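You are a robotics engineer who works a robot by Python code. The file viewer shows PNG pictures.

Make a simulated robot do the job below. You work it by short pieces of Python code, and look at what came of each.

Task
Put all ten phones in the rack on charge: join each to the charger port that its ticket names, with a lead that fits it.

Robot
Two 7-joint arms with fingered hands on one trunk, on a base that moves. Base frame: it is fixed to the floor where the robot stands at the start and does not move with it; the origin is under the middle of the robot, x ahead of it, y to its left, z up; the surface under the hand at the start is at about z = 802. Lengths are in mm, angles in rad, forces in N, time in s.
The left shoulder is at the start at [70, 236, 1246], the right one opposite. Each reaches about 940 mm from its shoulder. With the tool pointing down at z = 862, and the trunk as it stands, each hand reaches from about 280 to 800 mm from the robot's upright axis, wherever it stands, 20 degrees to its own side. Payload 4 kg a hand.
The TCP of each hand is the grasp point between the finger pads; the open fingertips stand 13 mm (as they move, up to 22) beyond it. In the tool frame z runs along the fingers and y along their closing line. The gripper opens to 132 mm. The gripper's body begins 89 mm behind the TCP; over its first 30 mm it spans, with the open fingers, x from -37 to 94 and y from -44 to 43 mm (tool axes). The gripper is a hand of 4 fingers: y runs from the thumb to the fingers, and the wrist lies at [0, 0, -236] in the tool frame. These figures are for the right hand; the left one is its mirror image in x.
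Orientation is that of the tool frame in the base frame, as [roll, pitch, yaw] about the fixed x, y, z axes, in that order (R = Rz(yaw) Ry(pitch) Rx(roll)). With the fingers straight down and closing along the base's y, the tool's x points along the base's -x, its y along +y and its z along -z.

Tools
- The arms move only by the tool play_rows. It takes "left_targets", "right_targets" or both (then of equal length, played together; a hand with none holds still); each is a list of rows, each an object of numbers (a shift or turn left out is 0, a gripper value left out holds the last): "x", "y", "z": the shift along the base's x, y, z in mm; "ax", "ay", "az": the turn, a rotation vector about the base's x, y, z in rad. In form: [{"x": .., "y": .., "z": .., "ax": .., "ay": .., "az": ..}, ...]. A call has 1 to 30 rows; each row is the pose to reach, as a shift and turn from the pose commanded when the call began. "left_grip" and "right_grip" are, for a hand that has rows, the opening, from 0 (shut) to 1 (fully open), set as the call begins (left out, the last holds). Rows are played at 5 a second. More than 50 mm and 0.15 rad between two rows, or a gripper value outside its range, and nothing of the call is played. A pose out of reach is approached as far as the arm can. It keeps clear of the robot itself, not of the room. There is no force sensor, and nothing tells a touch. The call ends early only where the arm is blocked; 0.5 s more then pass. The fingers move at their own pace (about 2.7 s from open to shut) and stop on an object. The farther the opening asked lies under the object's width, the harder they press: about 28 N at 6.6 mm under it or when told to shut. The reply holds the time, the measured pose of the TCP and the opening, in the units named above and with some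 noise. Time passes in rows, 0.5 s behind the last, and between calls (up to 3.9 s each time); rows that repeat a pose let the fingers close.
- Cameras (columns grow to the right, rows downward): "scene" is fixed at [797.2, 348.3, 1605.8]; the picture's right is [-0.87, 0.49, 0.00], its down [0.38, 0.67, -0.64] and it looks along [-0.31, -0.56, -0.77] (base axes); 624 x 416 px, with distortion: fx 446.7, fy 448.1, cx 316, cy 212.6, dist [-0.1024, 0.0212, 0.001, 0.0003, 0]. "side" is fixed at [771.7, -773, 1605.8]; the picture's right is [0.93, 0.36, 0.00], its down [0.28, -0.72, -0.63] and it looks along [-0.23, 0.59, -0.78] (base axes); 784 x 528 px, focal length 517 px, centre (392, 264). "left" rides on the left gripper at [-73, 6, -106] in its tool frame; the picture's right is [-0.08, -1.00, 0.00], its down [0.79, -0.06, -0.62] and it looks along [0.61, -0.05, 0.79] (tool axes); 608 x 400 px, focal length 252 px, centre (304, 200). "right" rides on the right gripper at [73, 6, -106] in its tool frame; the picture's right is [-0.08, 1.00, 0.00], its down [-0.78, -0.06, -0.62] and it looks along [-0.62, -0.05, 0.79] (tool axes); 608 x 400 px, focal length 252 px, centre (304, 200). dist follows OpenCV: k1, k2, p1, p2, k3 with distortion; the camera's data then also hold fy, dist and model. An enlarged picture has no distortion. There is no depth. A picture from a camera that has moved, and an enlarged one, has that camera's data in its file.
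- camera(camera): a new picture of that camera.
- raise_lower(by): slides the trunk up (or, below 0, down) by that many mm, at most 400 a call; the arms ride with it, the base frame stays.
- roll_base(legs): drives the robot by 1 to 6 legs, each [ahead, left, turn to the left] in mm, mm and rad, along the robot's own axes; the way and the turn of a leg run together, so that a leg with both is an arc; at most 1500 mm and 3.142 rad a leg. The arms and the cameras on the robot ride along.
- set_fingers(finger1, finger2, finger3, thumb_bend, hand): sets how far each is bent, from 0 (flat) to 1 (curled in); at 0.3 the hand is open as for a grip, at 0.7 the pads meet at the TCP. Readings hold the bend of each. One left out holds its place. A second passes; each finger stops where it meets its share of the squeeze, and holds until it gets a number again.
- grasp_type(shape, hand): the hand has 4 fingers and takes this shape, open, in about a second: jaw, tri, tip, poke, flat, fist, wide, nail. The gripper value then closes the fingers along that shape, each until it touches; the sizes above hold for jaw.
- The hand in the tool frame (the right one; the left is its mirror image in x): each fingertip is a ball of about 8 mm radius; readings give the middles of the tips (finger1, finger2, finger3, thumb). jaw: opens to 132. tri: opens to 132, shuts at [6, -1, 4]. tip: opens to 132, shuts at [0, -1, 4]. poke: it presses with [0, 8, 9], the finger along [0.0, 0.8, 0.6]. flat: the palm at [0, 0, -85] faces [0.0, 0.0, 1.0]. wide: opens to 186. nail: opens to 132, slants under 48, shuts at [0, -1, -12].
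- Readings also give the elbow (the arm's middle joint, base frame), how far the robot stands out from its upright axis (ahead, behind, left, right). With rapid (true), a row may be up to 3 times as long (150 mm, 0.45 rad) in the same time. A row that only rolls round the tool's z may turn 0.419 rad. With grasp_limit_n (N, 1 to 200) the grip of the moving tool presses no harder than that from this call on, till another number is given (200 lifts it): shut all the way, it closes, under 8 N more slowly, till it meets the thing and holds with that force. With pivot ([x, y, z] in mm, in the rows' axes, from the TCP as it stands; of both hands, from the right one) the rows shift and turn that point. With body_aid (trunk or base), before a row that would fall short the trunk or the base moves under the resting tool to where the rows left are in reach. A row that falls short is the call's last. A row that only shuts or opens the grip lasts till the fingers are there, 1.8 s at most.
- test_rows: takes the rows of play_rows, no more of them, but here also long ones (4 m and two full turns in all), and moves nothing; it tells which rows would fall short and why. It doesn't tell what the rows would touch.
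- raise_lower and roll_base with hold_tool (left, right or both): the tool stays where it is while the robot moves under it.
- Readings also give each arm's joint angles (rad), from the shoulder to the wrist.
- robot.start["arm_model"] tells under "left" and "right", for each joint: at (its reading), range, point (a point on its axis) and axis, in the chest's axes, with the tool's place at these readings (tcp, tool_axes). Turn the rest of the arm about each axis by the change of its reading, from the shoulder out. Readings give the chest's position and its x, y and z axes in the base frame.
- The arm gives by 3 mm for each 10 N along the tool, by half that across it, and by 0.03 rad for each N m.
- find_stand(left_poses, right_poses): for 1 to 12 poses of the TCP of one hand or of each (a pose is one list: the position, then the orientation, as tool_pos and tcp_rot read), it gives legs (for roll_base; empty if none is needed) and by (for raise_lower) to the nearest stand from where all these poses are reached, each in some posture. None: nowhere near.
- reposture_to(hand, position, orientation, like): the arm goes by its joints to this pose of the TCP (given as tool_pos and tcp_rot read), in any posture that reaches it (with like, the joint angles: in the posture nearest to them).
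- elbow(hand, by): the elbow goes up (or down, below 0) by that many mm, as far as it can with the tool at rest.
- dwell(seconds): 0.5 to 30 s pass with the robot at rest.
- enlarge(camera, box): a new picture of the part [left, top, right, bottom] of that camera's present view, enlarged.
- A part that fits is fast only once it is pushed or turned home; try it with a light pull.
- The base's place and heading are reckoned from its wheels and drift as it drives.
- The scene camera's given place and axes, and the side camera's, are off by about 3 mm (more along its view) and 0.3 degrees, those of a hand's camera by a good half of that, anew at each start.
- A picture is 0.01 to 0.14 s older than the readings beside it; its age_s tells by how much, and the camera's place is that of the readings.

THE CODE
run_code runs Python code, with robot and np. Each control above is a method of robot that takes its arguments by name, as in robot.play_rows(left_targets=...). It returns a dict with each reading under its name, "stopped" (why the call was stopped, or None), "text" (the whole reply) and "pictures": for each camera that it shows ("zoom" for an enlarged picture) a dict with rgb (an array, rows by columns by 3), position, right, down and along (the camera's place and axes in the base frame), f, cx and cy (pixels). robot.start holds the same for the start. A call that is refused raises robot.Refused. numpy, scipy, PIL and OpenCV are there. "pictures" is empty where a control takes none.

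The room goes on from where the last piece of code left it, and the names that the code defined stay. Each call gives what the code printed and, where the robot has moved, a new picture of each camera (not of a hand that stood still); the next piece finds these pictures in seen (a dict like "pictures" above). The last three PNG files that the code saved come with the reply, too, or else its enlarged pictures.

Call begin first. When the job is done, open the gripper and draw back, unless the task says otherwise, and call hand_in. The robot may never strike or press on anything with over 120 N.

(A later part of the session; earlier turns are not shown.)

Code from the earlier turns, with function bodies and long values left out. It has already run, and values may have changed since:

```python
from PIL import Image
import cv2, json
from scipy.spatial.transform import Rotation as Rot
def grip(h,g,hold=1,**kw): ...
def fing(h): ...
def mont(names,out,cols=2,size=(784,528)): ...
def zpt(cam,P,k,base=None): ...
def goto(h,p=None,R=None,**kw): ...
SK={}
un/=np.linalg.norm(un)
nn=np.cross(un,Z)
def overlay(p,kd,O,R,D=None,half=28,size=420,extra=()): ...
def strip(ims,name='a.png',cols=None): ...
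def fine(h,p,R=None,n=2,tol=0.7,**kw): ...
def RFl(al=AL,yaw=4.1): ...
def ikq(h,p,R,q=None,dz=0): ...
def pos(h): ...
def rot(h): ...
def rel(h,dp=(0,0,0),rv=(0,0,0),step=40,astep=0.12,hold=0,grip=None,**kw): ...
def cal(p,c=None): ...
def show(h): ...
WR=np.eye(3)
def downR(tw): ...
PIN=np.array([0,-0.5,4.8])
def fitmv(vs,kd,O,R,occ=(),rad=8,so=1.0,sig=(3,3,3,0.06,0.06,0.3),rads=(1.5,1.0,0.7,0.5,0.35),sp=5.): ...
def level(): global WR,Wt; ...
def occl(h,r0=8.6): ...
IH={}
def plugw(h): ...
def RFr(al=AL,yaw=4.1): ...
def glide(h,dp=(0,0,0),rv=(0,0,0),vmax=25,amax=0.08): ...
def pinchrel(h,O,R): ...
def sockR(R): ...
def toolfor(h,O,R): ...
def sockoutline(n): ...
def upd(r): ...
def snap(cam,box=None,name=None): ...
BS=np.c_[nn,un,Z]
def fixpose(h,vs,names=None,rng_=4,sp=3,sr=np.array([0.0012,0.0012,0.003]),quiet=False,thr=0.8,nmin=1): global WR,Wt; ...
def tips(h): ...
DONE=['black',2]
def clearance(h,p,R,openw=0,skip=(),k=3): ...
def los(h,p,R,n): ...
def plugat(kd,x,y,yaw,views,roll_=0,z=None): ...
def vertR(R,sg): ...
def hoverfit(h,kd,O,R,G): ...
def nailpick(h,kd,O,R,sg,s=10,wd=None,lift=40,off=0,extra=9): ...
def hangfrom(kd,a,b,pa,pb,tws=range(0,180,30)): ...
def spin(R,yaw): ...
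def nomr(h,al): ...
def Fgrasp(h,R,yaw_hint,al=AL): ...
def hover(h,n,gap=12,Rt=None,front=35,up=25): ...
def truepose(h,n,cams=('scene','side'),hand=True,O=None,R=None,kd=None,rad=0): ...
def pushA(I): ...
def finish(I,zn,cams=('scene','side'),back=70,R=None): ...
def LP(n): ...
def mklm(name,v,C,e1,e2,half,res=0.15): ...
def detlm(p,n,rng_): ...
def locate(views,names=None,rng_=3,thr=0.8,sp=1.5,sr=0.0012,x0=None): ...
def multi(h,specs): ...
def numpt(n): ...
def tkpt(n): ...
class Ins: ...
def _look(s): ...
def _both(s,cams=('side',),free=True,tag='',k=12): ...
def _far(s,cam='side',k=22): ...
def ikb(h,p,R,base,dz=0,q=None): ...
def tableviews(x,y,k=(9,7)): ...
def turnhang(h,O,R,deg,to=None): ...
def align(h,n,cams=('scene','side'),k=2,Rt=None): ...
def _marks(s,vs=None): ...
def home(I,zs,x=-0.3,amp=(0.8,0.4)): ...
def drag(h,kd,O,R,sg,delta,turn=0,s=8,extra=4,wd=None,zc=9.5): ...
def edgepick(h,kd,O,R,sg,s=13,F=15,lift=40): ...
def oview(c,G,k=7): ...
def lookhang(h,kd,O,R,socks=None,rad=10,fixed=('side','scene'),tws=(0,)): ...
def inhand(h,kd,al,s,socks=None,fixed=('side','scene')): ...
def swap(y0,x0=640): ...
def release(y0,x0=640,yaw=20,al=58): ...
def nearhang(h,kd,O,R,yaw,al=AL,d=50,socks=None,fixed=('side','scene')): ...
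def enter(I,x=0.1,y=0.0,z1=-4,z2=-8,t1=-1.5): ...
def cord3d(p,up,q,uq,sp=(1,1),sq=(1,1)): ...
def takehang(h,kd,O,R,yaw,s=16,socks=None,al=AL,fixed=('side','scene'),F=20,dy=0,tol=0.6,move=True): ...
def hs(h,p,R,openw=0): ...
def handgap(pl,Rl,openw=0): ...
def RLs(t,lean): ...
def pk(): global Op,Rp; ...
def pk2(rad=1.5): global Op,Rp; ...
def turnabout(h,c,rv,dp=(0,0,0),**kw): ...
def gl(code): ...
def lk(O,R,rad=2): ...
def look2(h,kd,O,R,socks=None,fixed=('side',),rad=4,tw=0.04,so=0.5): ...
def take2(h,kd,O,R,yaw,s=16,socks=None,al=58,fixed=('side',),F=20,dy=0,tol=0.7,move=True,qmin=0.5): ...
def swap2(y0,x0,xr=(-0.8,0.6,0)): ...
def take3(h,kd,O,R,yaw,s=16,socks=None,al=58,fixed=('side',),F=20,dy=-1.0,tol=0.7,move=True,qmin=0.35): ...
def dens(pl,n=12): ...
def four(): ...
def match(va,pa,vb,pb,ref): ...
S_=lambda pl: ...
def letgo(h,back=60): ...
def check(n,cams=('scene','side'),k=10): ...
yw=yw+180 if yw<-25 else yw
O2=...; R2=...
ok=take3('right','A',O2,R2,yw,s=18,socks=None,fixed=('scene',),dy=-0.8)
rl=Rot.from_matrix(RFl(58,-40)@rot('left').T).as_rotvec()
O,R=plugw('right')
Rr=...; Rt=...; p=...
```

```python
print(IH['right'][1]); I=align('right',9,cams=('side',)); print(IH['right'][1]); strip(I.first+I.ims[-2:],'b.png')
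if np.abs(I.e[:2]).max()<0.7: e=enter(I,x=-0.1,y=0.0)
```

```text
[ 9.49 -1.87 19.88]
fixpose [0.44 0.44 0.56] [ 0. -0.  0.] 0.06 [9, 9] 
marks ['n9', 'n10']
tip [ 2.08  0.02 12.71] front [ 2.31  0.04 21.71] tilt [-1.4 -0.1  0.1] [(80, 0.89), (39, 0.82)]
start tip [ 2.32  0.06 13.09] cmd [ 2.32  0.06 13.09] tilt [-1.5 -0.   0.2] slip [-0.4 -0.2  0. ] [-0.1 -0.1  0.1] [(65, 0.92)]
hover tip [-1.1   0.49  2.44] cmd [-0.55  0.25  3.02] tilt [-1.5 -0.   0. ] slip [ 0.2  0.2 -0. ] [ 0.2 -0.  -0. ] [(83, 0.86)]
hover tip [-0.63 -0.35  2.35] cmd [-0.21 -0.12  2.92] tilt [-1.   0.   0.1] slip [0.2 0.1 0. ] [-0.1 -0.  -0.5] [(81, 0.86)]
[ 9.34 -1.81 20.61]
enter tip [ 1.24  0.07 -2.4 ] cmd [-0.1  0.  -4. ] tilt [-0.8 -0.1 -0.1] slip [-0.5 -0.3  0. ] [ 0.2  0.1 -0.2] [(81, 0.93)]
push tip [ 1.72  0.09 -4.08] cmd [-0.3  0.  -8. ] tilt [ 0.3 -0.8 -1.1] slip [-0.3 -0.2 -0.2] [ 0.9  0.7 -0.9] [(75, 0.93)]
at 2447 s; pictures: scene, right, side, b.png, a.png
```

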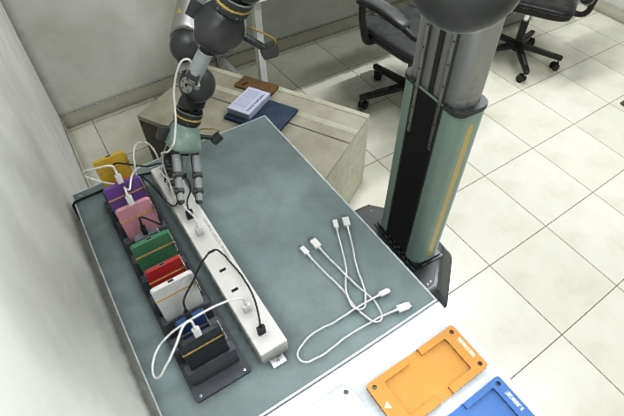

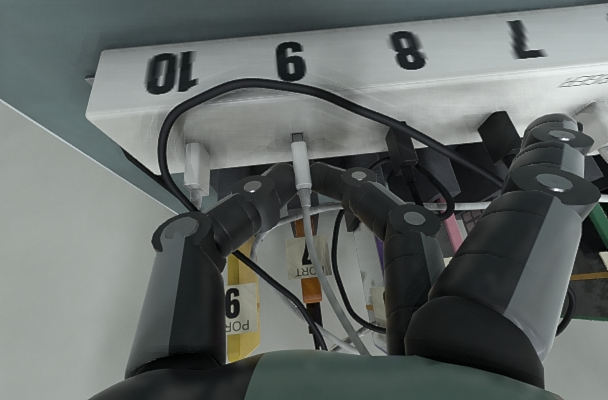

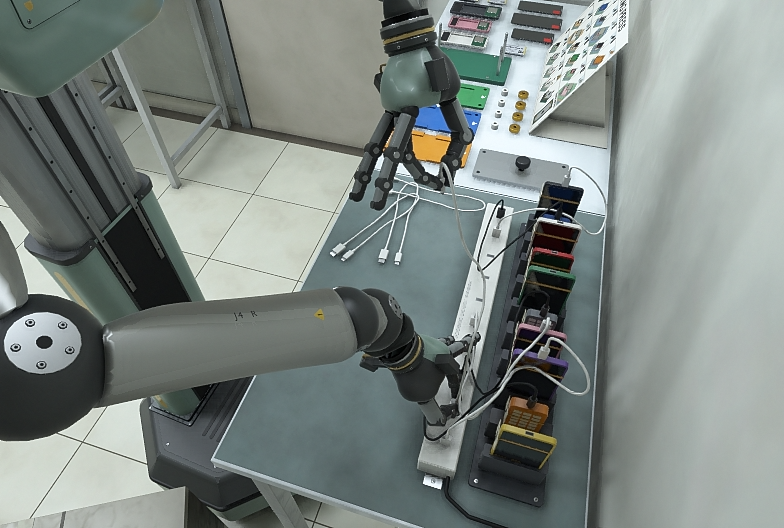

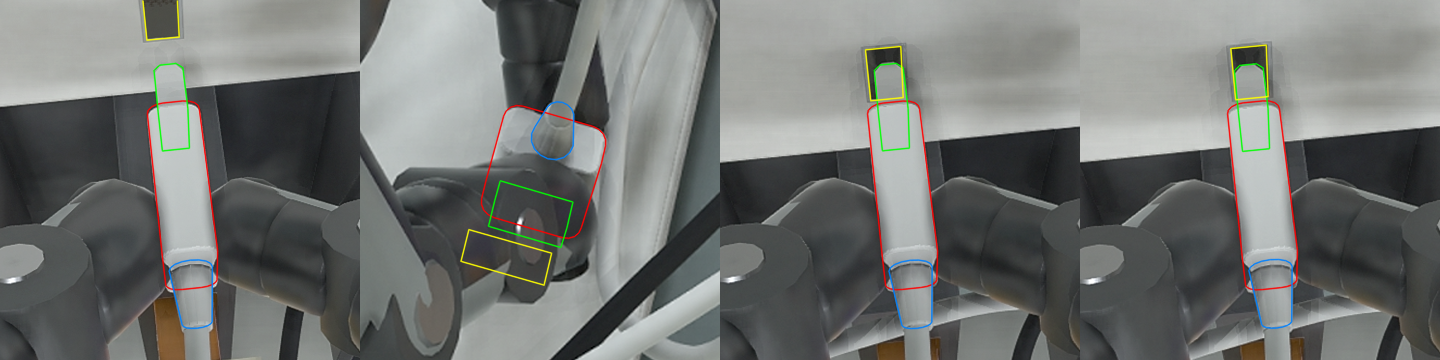

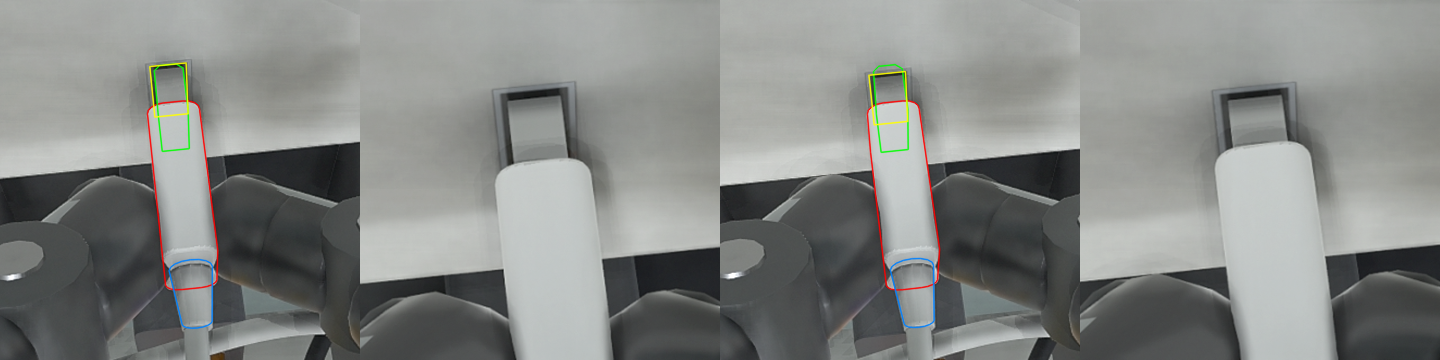

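```python
es=home(I,(-12,-15.5,-18),x=-0.3); print(es); strip(I.ims[-6:],'b.png')
if es[-1]<-8.2: O=finish(I,-10)
```

```text
push tip [ 2.49 -0.07 -5.71] cmd [ -0.3   0.  -12. ] tilt [ 0.5 -1.2 -1. ] slip [-0.3 -0.2 -0.1] [-0.2  0.6 -0. ] [(76, 0.84)]
push tip [ 1.64  0.09 -9.35] cmd [ -0.3   0.  -15.5] tilt [ 0.5 -1.1 -0.8] slip [-0.1 -0.   0.1] [-0.  -0.2 -0.1] [(76, 0.7)]
push tip [  2.69  -0.55 -11.  ] cmd [ -0.3   0.  -18. ] tilt [ 0.9 -1.5 -0.8] slip [-0.2 -0.1 -0. ] [-0.1  0.4 -0.3] [(75, 0.64)]
[np.float64(-5.709978201849708), np.float64(-9.345772875636499), np.float64(-11.000582660875125)]
light pull: hand rose 3.1
right fingers w 114.8 bend [0.0, 0.63, 0.0, 0.62] tips [[23.4, 103.8, -12.9], [0.2, 20.0, 5.0], [-23.3, 103.2, -14.1], [-0.2, -22.9, 3.3]] t 2458.1
fixpose [0. 0. 0.] [0. 0. 0.] 0 [] NOT APPLIED
tip [-0.12 -0.65 -8.19] front [ 0.36 -0.69  0.8 ] tilt [-3.   0.3  0.1] [(114, 0.75), (118, 0.39), (86, 0.65)]
at 2461 s; pictures: scene, right, side, a.png
```

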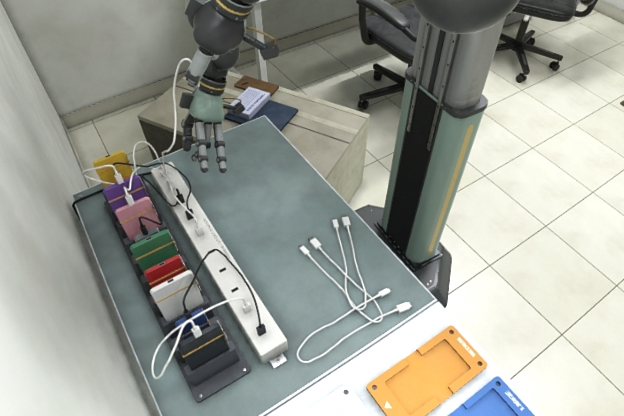

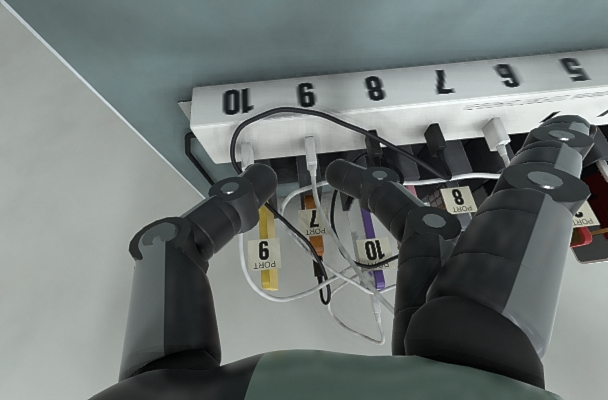

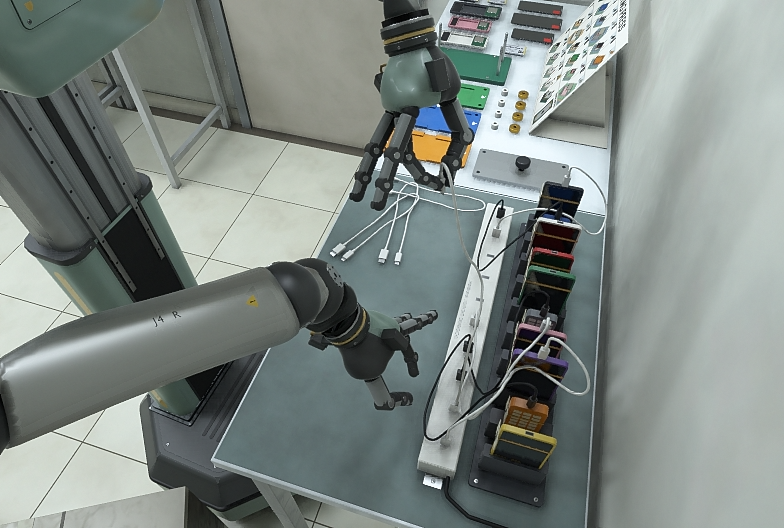

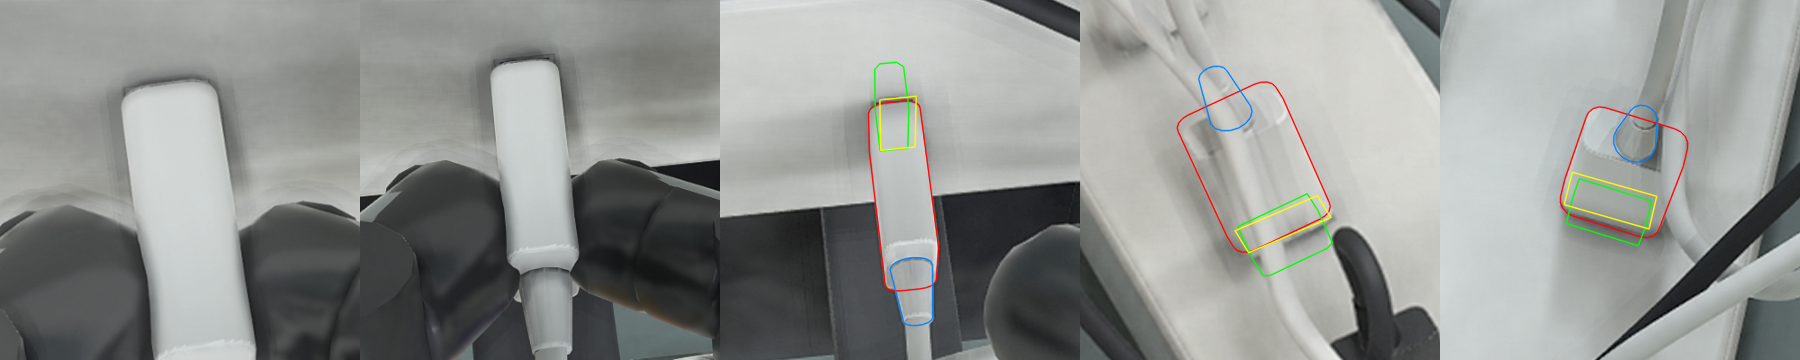

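```python
def sq(v,n=400,g=1.0):
    im=v['rgb']; H,W=im.shape[:2]; im=im[:,(W-H)//2:(W+H)//2]; return cv2.resize((255*(im/255.)**g).astype(np.uint8),(n,n),interpolation=cv2.INTER_CUBIC)
strip([sq(zpt('right',SK[n]+[0,0,6],12),g=1.5) for n in (9,10,8)]+[sq(zpt('side',SK[n]+[0,0,8],22),g=1.5) for n in (9,10,8)],cols=3); Image.open('b.png').save('c.png')
```

```text
at 2461 s; pictures: a.png
```

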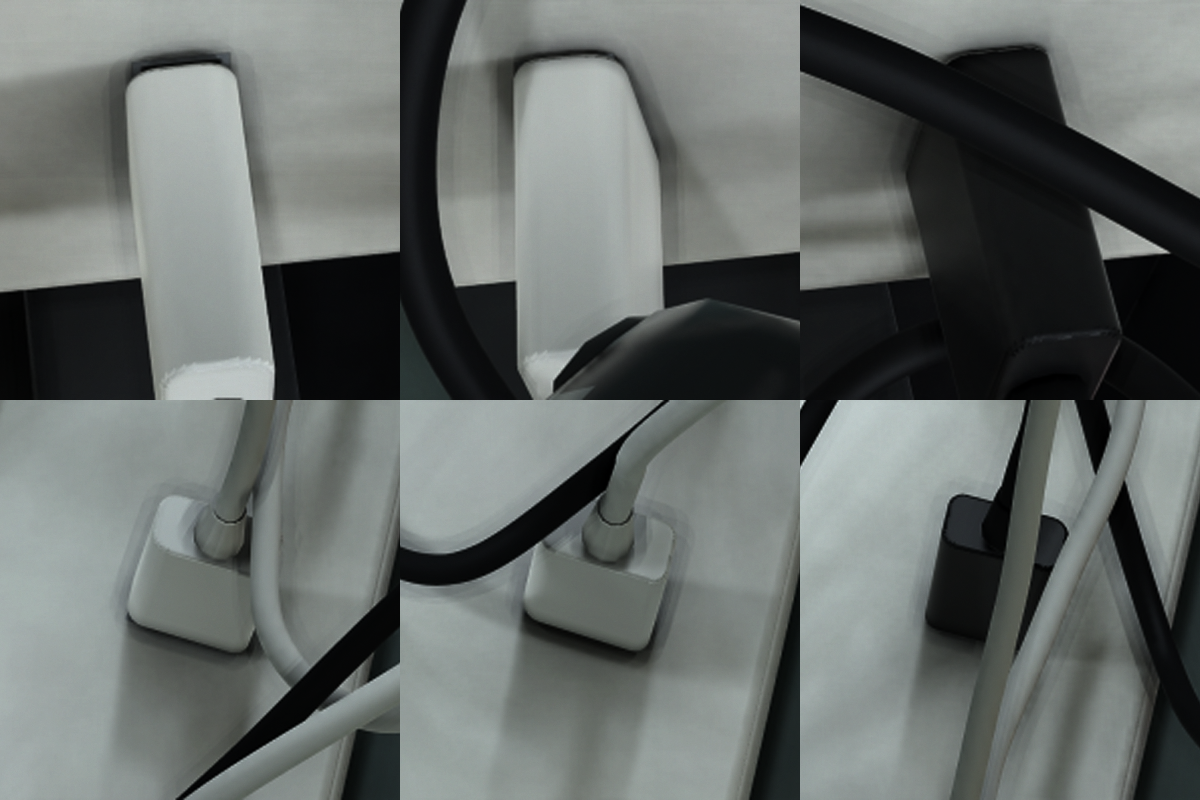

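```python
DONE.remove(9)
upd(robot.grasp_type(shape='tip',hand='right')) if False else None
grip('right',0.17,hold=5,grasp_limit_n=200); fing('right')
Rp=downR(4.1); Rg=Fgrasp('right',Rp,4,58); G=SK[9]+[0,0,17.5]-0.5*nn
goto('right',G-22*nn+[0,0,22]-Rg@PIN,Rg,step=10); fine('right',G-Rg@PIN,Rg,step=5)
w=multi('right',[(SK[9]+[0,0,14],3.2),(SK[9]-[26,0,8],1.3)]); fixpose('right',w,names=['n9','n10'],rng_=5)
vs=[cal(w[0]),cal(zpt('side',SK[9]+[0,0,14],10))]
O,R,q,_=fitmv(vs,'A',SK[9].copy(),Rp,occ=occl('right'),rad=2,so=0.1,sp=1.5,sig=(1.5,1.5,1.5,0.05,0.05,0.03))
print(BS.T@(O-SK[9]),np.degrees([R[:,0]@nn,R[:,0]@un]).round(1),q,pinchrel('right',O,R),R[:,1]@nn,R[:,2]@un); strip([overlay(x,'A',O,R,extra=[sockoutline(9)],size=420) for x in vs])
```

```text
right tip w 22.2 bend [0.0, 0.63, 0.02, 0.63] tips [[23.6, 103.2, -12.5], [-0.2, 18.9, 5.0], [-22.3, 100.8, -11.1], [0.0, -20.3, 3.6]] t 2461.8
fixpose [-0.05  0.29 -0.18] [0. 0. 0.] 0.0 ['n10'] 
[ 0.46 -0.39  0.19] [-2.5  0.1] [(118, 0.79), (67, 0.7)] [-15.95  -0.82  -0.01] 0.9989650082637079 -0.9999484208431593
at 2467 s; pictures: scene, right, side, a.png
```

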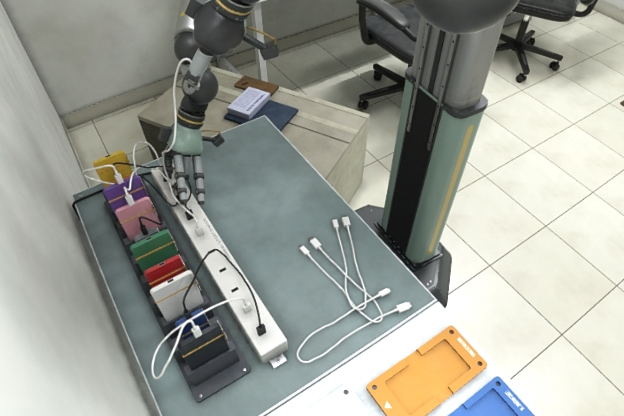

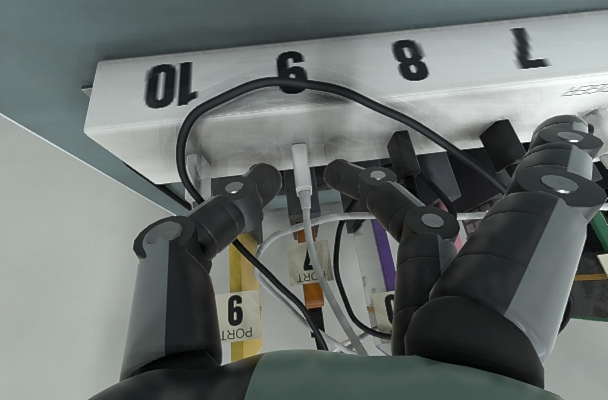

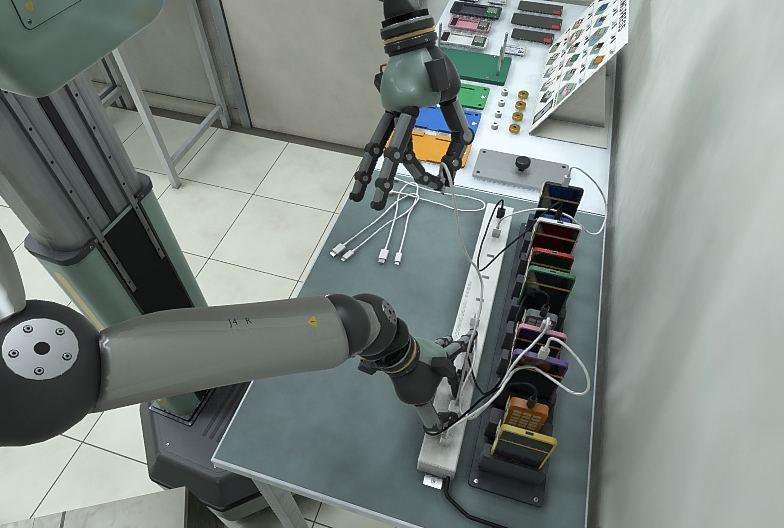

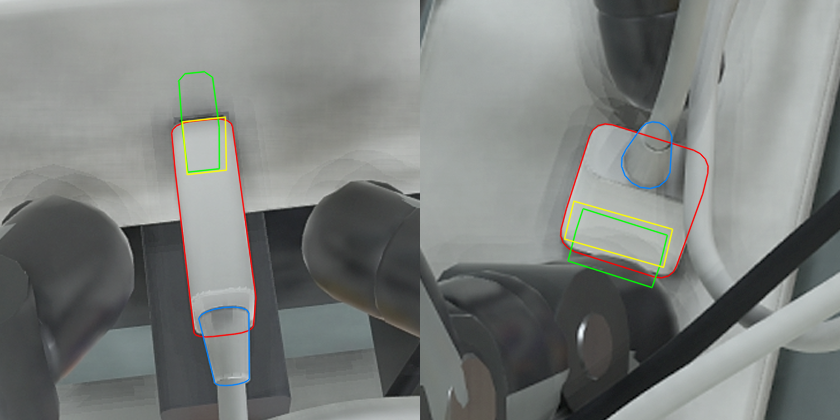

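```python
rel('right',[0,0,1.0]+0.5*nn,hold=2)
grip('right',4.2/132,hold=7); grip('right',0.0,hold=4,grasp_limit_n=10); grip('right',0.0,hold=4,grasp_limit_n=22); fing('right'); upd(robot.set_fingers(finger1=0.0,finger3=0.0,hand='right'))
def cu(h,n,k=9): return sq(zpt(h,SK[n]+[0,0,4],k),360,1.3)
def wigrel(h,d,amp=(0.8,0.4),n=8):
    rows=[]
    for i in range(n):
        ph=2*np.pi*(i+1)/4; w_=np.array([amp[0]*np.sin(ph),amp[1]*np.cos(ph),0])*(i<n-1)
        v=WR.T@BS@(np.array(d,float)*min(1,(i+1)/(n-2))+w_); rows.append(dict(x=float(v[0]),y=float(v[1]),z=float(v[2])))
    z0=pos(h); upd(robot.play_rows(**{h+'_targets':rows+[rows[-1]]*2})); print('moved',(BS.T@(pos(h)-z0)).round(1))
ims=[cu('right',9)]
turnabout('right',SK[9]+[0,0,-4],un*np.radians(-2.5),[0,0,-1.5],step=1,astep=0.02,hold=2); ims.append(cu('right',9))
for d in ([-0.5,0,-4],[-0.5,0,-4]): wigrel('right',d); ims.append(cu('right',9))
strip(ims)
```

```text
right tip w 5.3 bend [0.26, 0.7, 0.25, 0.68] tips [[23.5, 77.5, 3.0], [0.0, 7.6, 5.3], [-22.3, 79.0, 3.0], [-0.3, -10.9, 2.4]] t 2472.7
moved [1.1 0.3 0.1]
moved [-0.2 -0.4 -1.6]
at 2479 s; pictures: scene, right, side, a.png
```

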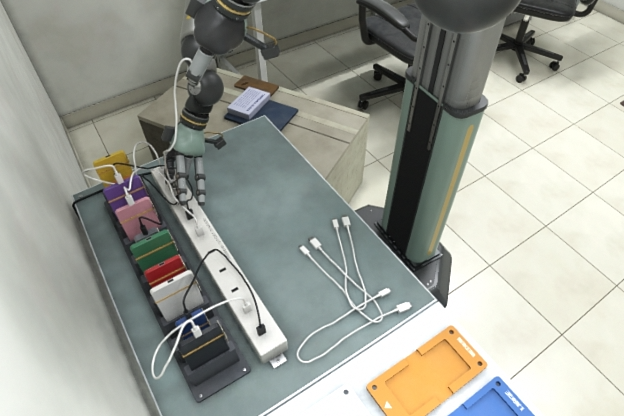

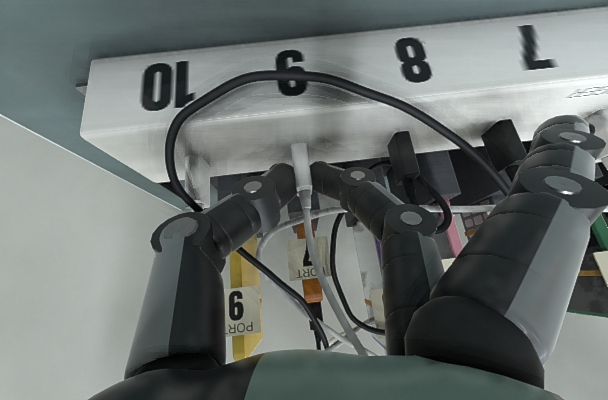

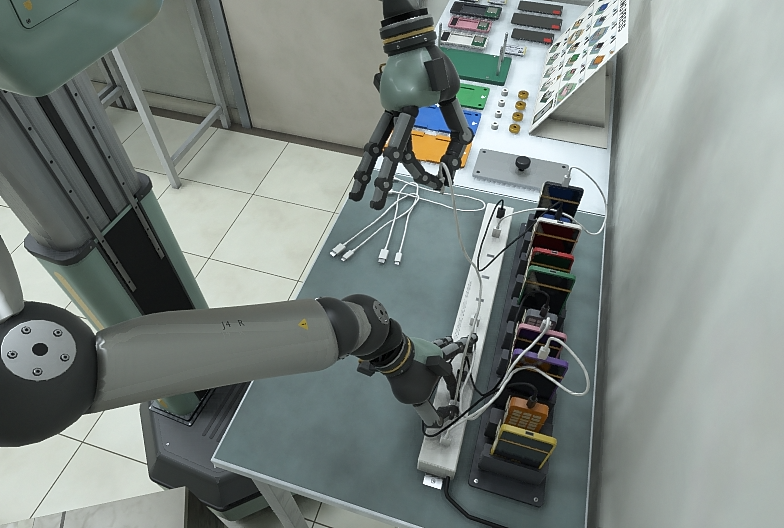

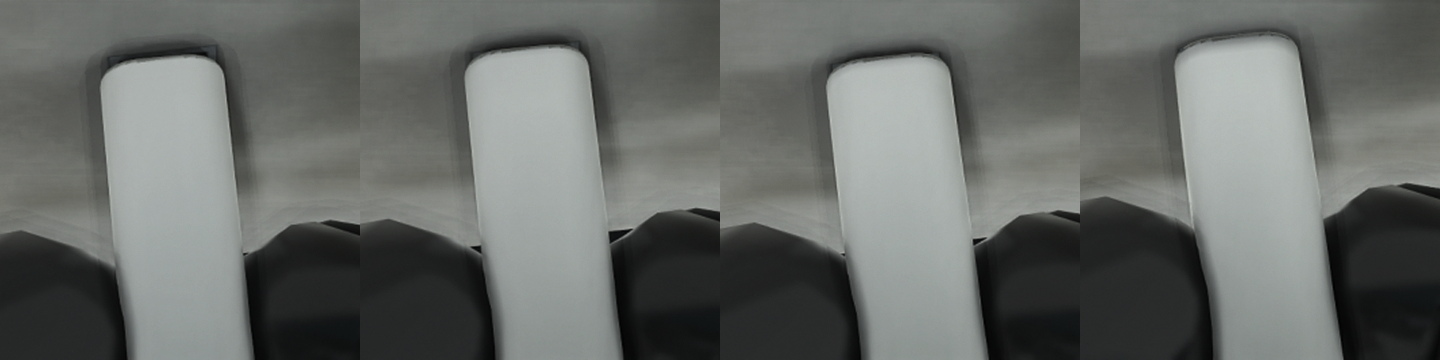

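```python
wigrel('right',[0,0,-2]); ims=[cu('right',9)]
rel('right',[0,0,10.5]+0.5*nn,step=1.5,hold=3); ims.append(cu('right',9)); z0=pos('right')[2]
rel('right',[0,0,3.5],step=1.2,hold=3); ims.append(cu('right',9)); print(pos('right')[2]-z0); strip(ims)
```

```text
moved [ 0.   1.4 -1.4]
0.02774018725051519
at 2485 s; pictures: scene, side, a.png
```

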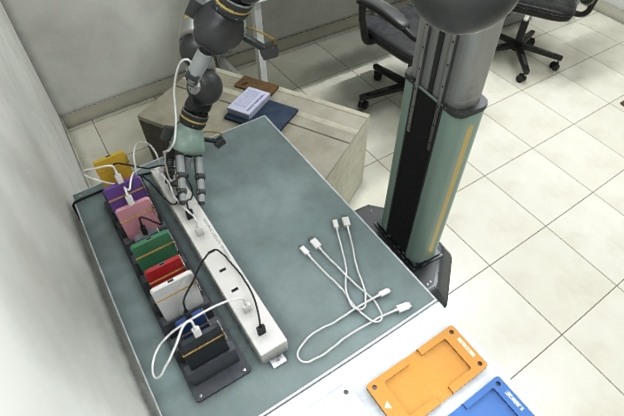

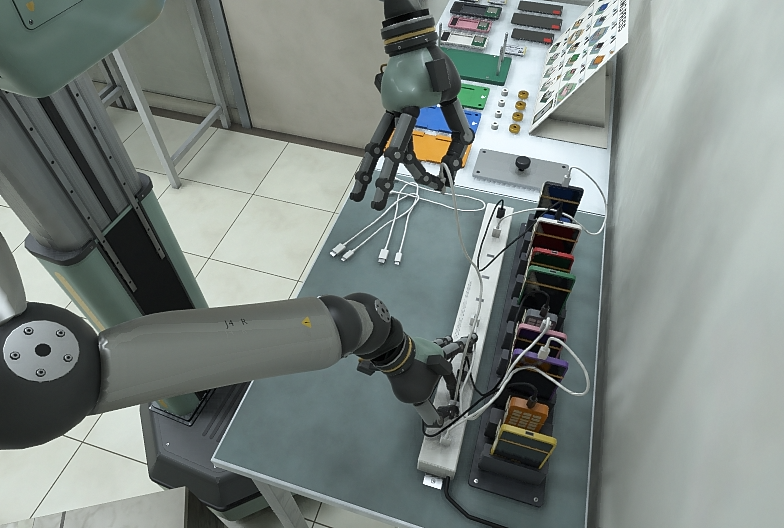

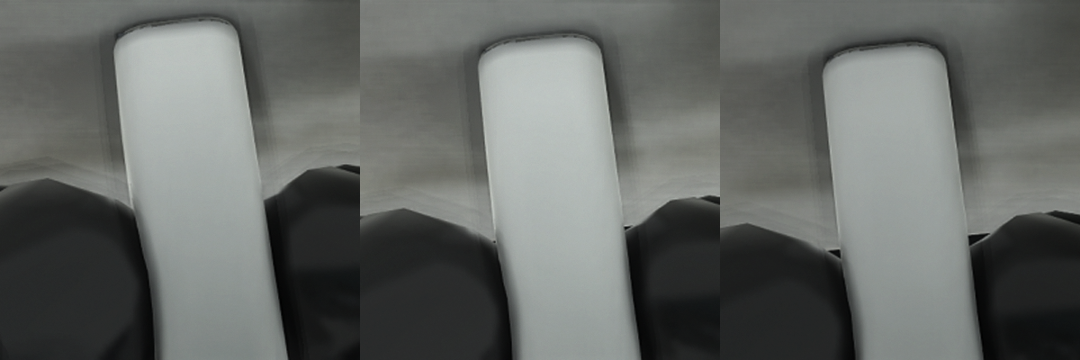

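```python
rel('right',[0,0,-7],step=2,hold=1); rel('right',[0,0,3],step=2,hold=1); letgo('right',70); level(); DONE.append(9)
strip([sq(zpt('right',SK[n]+[0,0,6],12),g=1.5) for n in (9,10,8,7,6)],cols=5)
```

```text
right fingers w 114.9 bend [0.0, 0.63, 0.0, 0.62] tips [[23.4, 103.9, -14.0], [0.4, 19.7, 4.6], [-23.5, 103.3, -13.4], [-0.4, -23.1, 2.9]] t 2488.1
at 2491 s; pictures: scene, right, side, a.png
```

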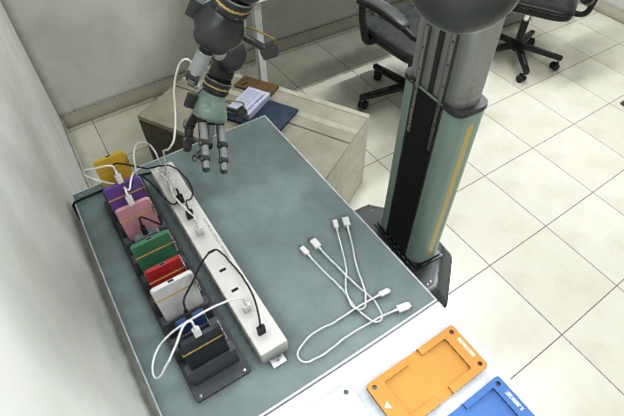

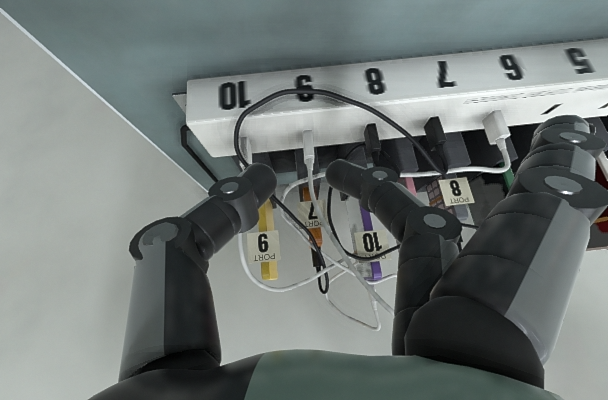

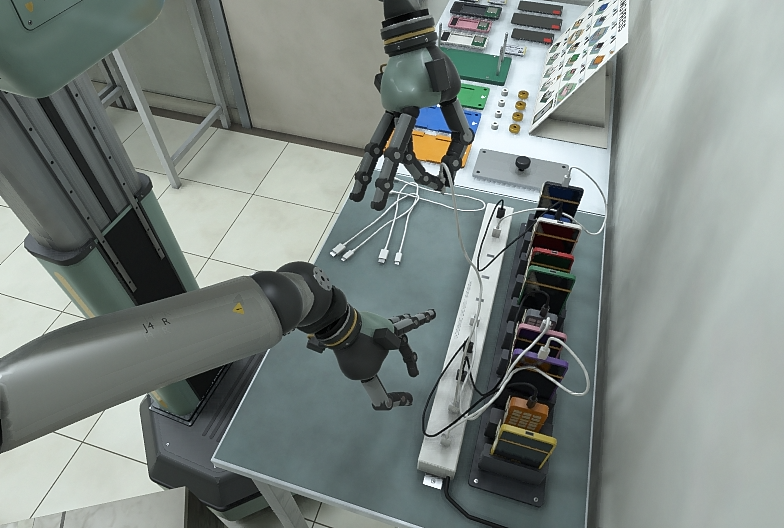

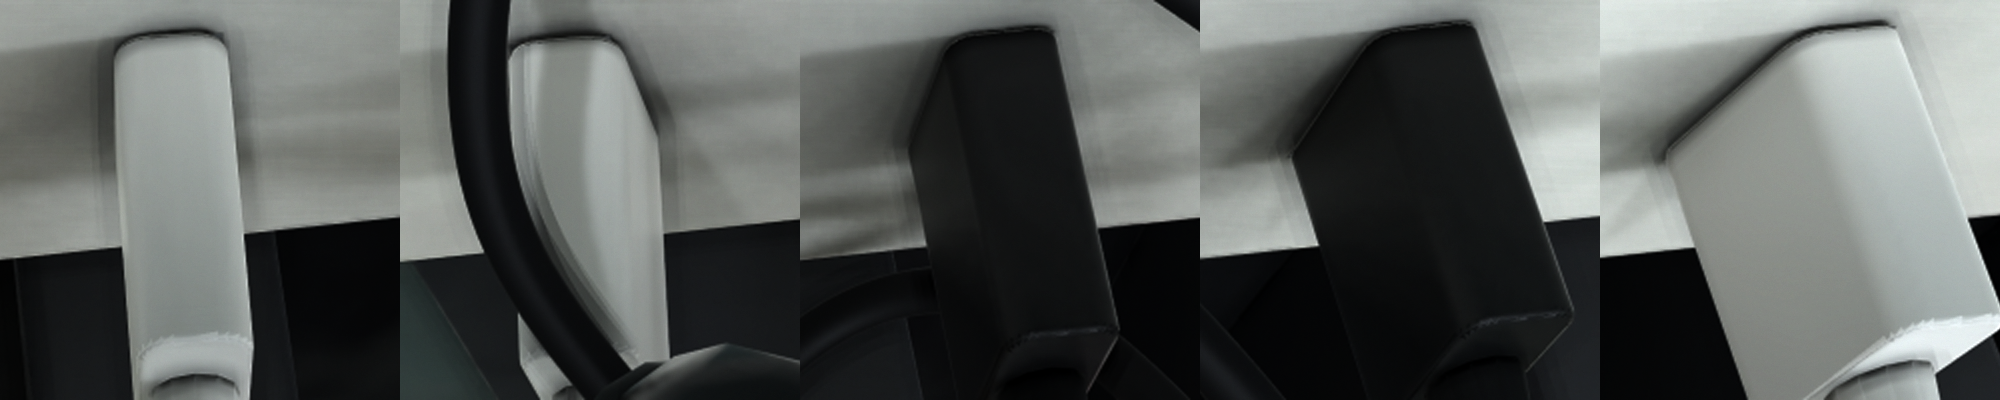

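```python
goto('right',[560,-660,1000],RFr(58,30),step=25); upd(robot.grasp_type(shape='tip',hand='right')); grip('right',0.3,hold=2,grasp_limit_n=200)
goto('left',[720,-420,1110],RFl(58,-5),step=15,astep=0.08); fing('left')
ims=inhand('left','C',58,12.5,socks=SK['yellow'],fixed=('scene',)); strip(ims)
O,R=plugw('left'); Rt=sockR(R); p,Rr=toolfor('left',SK['yellow']+[0,0,6.5+12],Rt)
print(Rr[:,2],ikq('left',p,Rr)[:3],ikq('left',p-[0,0,20],Rr)[:3],clearance('left',p-[0,0,19],Rr,k=4)); show('left')
```

```text
left fingers w 96.4 bend [0.03, 0.71, 0.1, 0.71] tips [[-22.7, 101.2, -10.3], [-0.4, 6.1, 3.6], [22.5, 93.7, -5.5], [-0.2, -7.0, 1.5]] t 2500.3
fit [ 722.8  -417.76 1095.07] axis [ 0.02  0.12 -0.99] wyaw -2.8 [(55, 0.87), (54, 0.76)] offs [0.2]
 pinch at [-12.9    0.55  -1.85] in tool [-7.29 -0.26 15.61] [-0.52 -0.12  0.84] [-0.04  0.99  0.12]
[ 0.53 -0.09 -0.84] (array([ 0.97, -0.23, -1.07,  0.65, -0.49, -0.9 ,  0.01]), np.float64(0.0), 0.17) (array([ 0.94, -0.26, -1.05,  0.58, -0.39, -0.87, -0.09]), np.float64(0.0), 0.14) [(7.6, 'f2', 'yellow'), (7.6, 'thumb', 'yellow'), (25.0, 'thumb', 'orange_sr'), (30.5, 'thumb', 'orange_plug')]
left pos [ 720.6 -417.9 1112.2] z [ 0.53 -0.04 -0.85] x [ 0.84 -0.07  0.53] w 96.4 q [ 1.57  0.04 -1.79  1.57 -1.27 -0.56  1.42] elb [ 550. -128. 1450.] t 2500.3
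at 2500 s; pictures: scene, right, left, side, a.png
```

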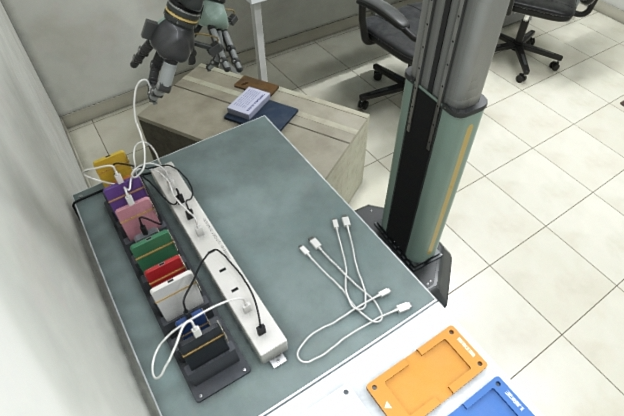

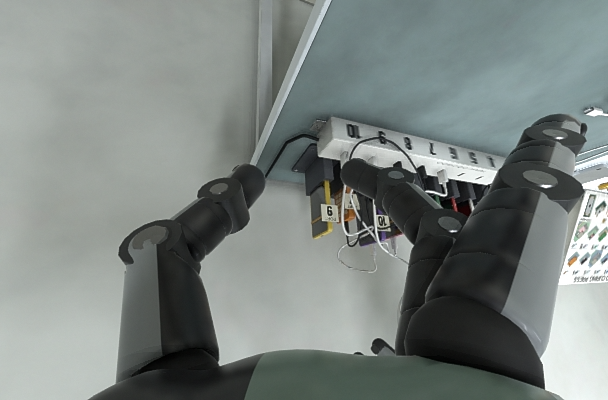

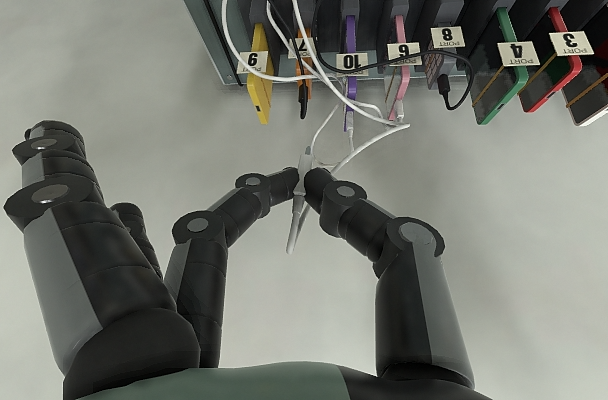

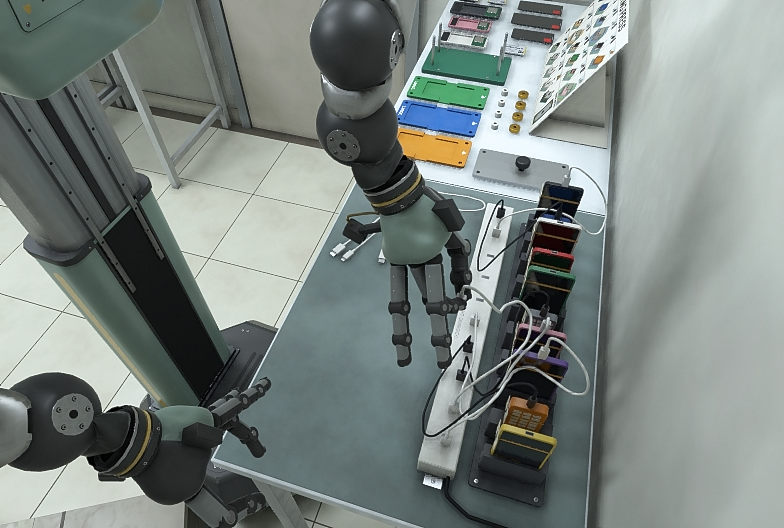

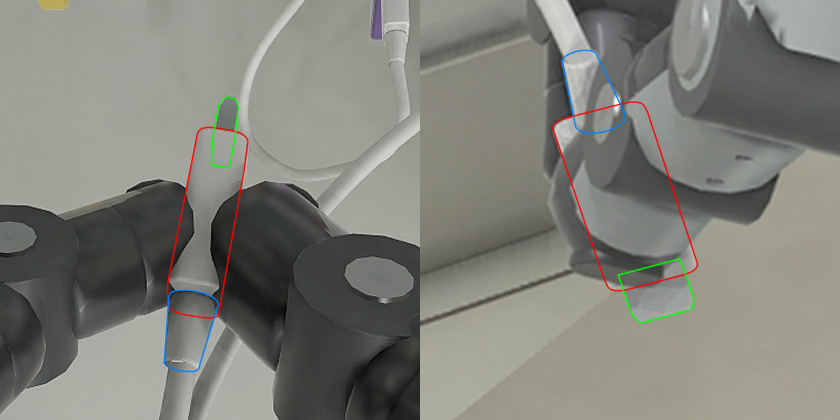

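```python
goto('left',p-70*nn+[0,0,85],Rr,step=12,astep=0.06); r=goto('left',p-15*nn+[0,0,30],Rr,step=10)
if r['ok']:
    r=fine('left',p,Rr,step=8); show('left')
mont([zpt('left',SK['yellow']+[0,0,10],1.8),zpt('scene',SK['yellow']+[0,40,20],4),zpt('side',SK['yellow']+[0,30,20],4),zpt('right',SK['yellow']+[0,0,20],5)],'a.png')
```

```text
left pos [ 845.4 -479.4  994.5] z [ 0.53 -0.09 -0.84] x [0.85 0.1  0.52] w 96.4 q [ 1.3  -0.32 -1.93  0.55 -0.79 -0.3   0.96] elb [ 508. -253. 1365.] t 2507.7
at 2508 s; pictures: scene, left, side, a.png
```

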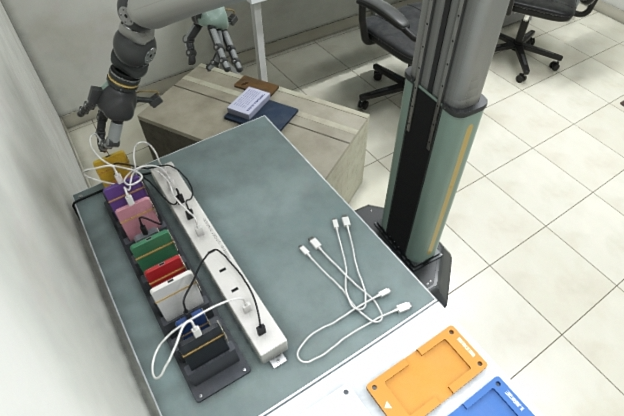

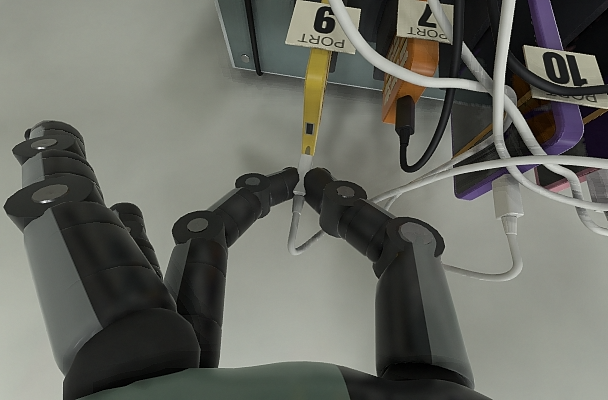

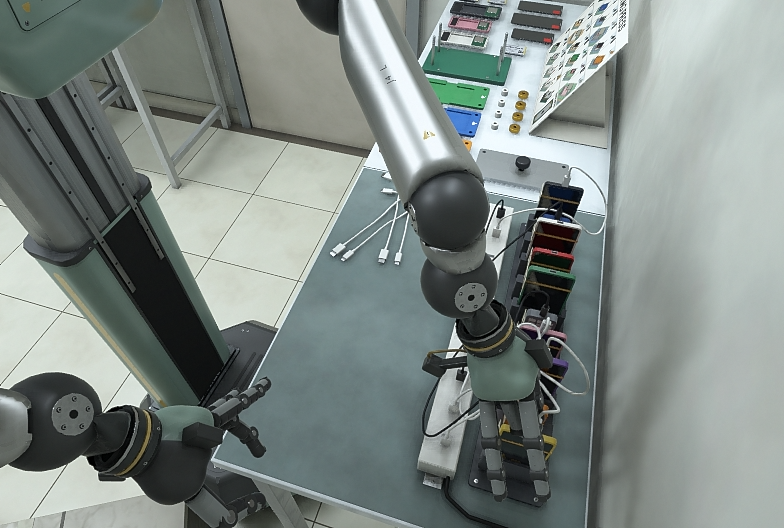

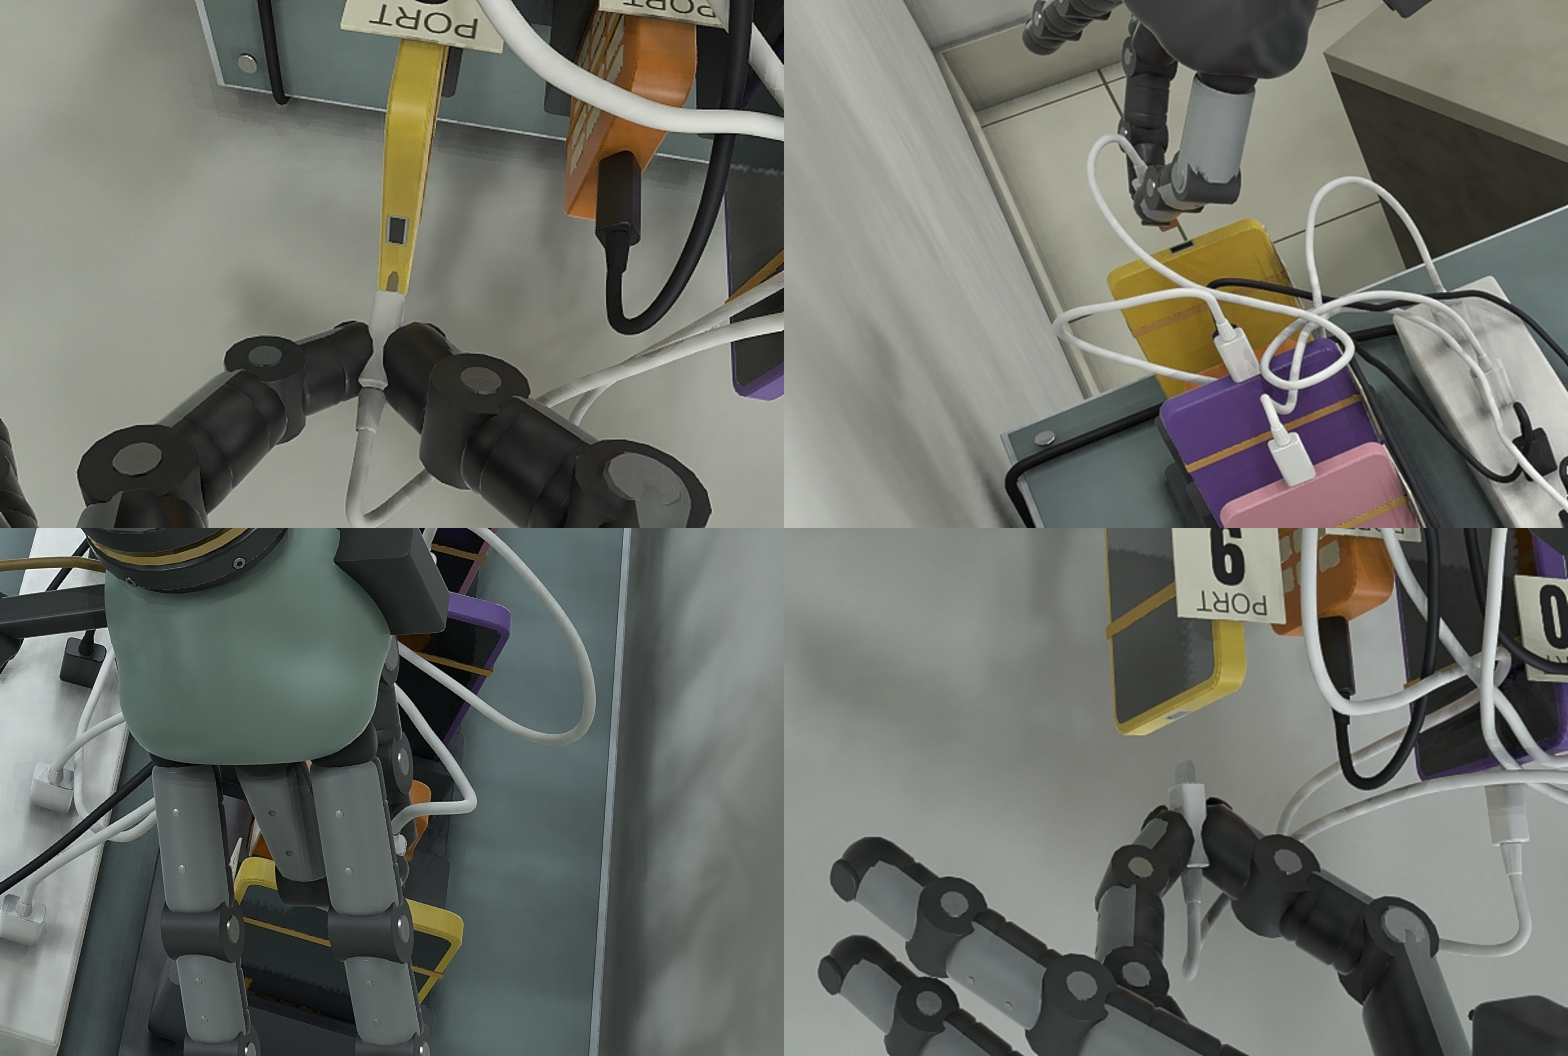

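```python
print(IH['left'][1]); I=align('left','yellow',cams=('scene',)); print(IH['left'][1]); strip(I.first+I.ims[-2:],'b.png')
if np.abs(I.e[:2]).max()<0.7:
    I.ims=[]; I.to([-0.2,0,0.8]); I.close(8); I.wig([-0.3,0,-3],amp=(0.6,0.3)); I.close(8); I.ims.append(sq(zpt('right',SK['yellow']+[0,0,5],16),360)); I.pics(4); show('left')
```

```text
[-7.29 -0.26 15.61]
fixpose [-0.04  0.14 -0.05] [0. 0. 0.] 0.07 ['yellow', 'yellow'] 
marks ['t']
tip [ 0.89  1.72 12.86] front [ 0.88  1.65 19.36] tilt [0.1 0.6 1.2] [(54, 0.74), (44, 0.8)]
start tip [ 1.03  1.65 13.13] cmd [ 1.03  1.65 13.13] tilt [-0.   0.4  1.5] slip [-0.3  0.1  0.1] [-0.3 -0.2 -0.1] [(42, 0.93)]
hover tip [-1.22  0.28  3.45] cmd [-0.61  0.14  3.53] tilt [-0.   0.6  1.8] slip [ 0.1 -0.  -0. ] [-0.4  0.2  0. ] [(54, 0.81)]
hover tip [-1.15  0.38  3.49] cmd [-0.38  0.13  3.3 ] tilt [-0.   0.6  2.1] slip [-0.  0.  0.] [-0.3 -0.  -0. ] [(55, 0.85)]
[-7.19 -0.41 15.65]
at 2510 s; pictures: scene, left, side, b.png
```

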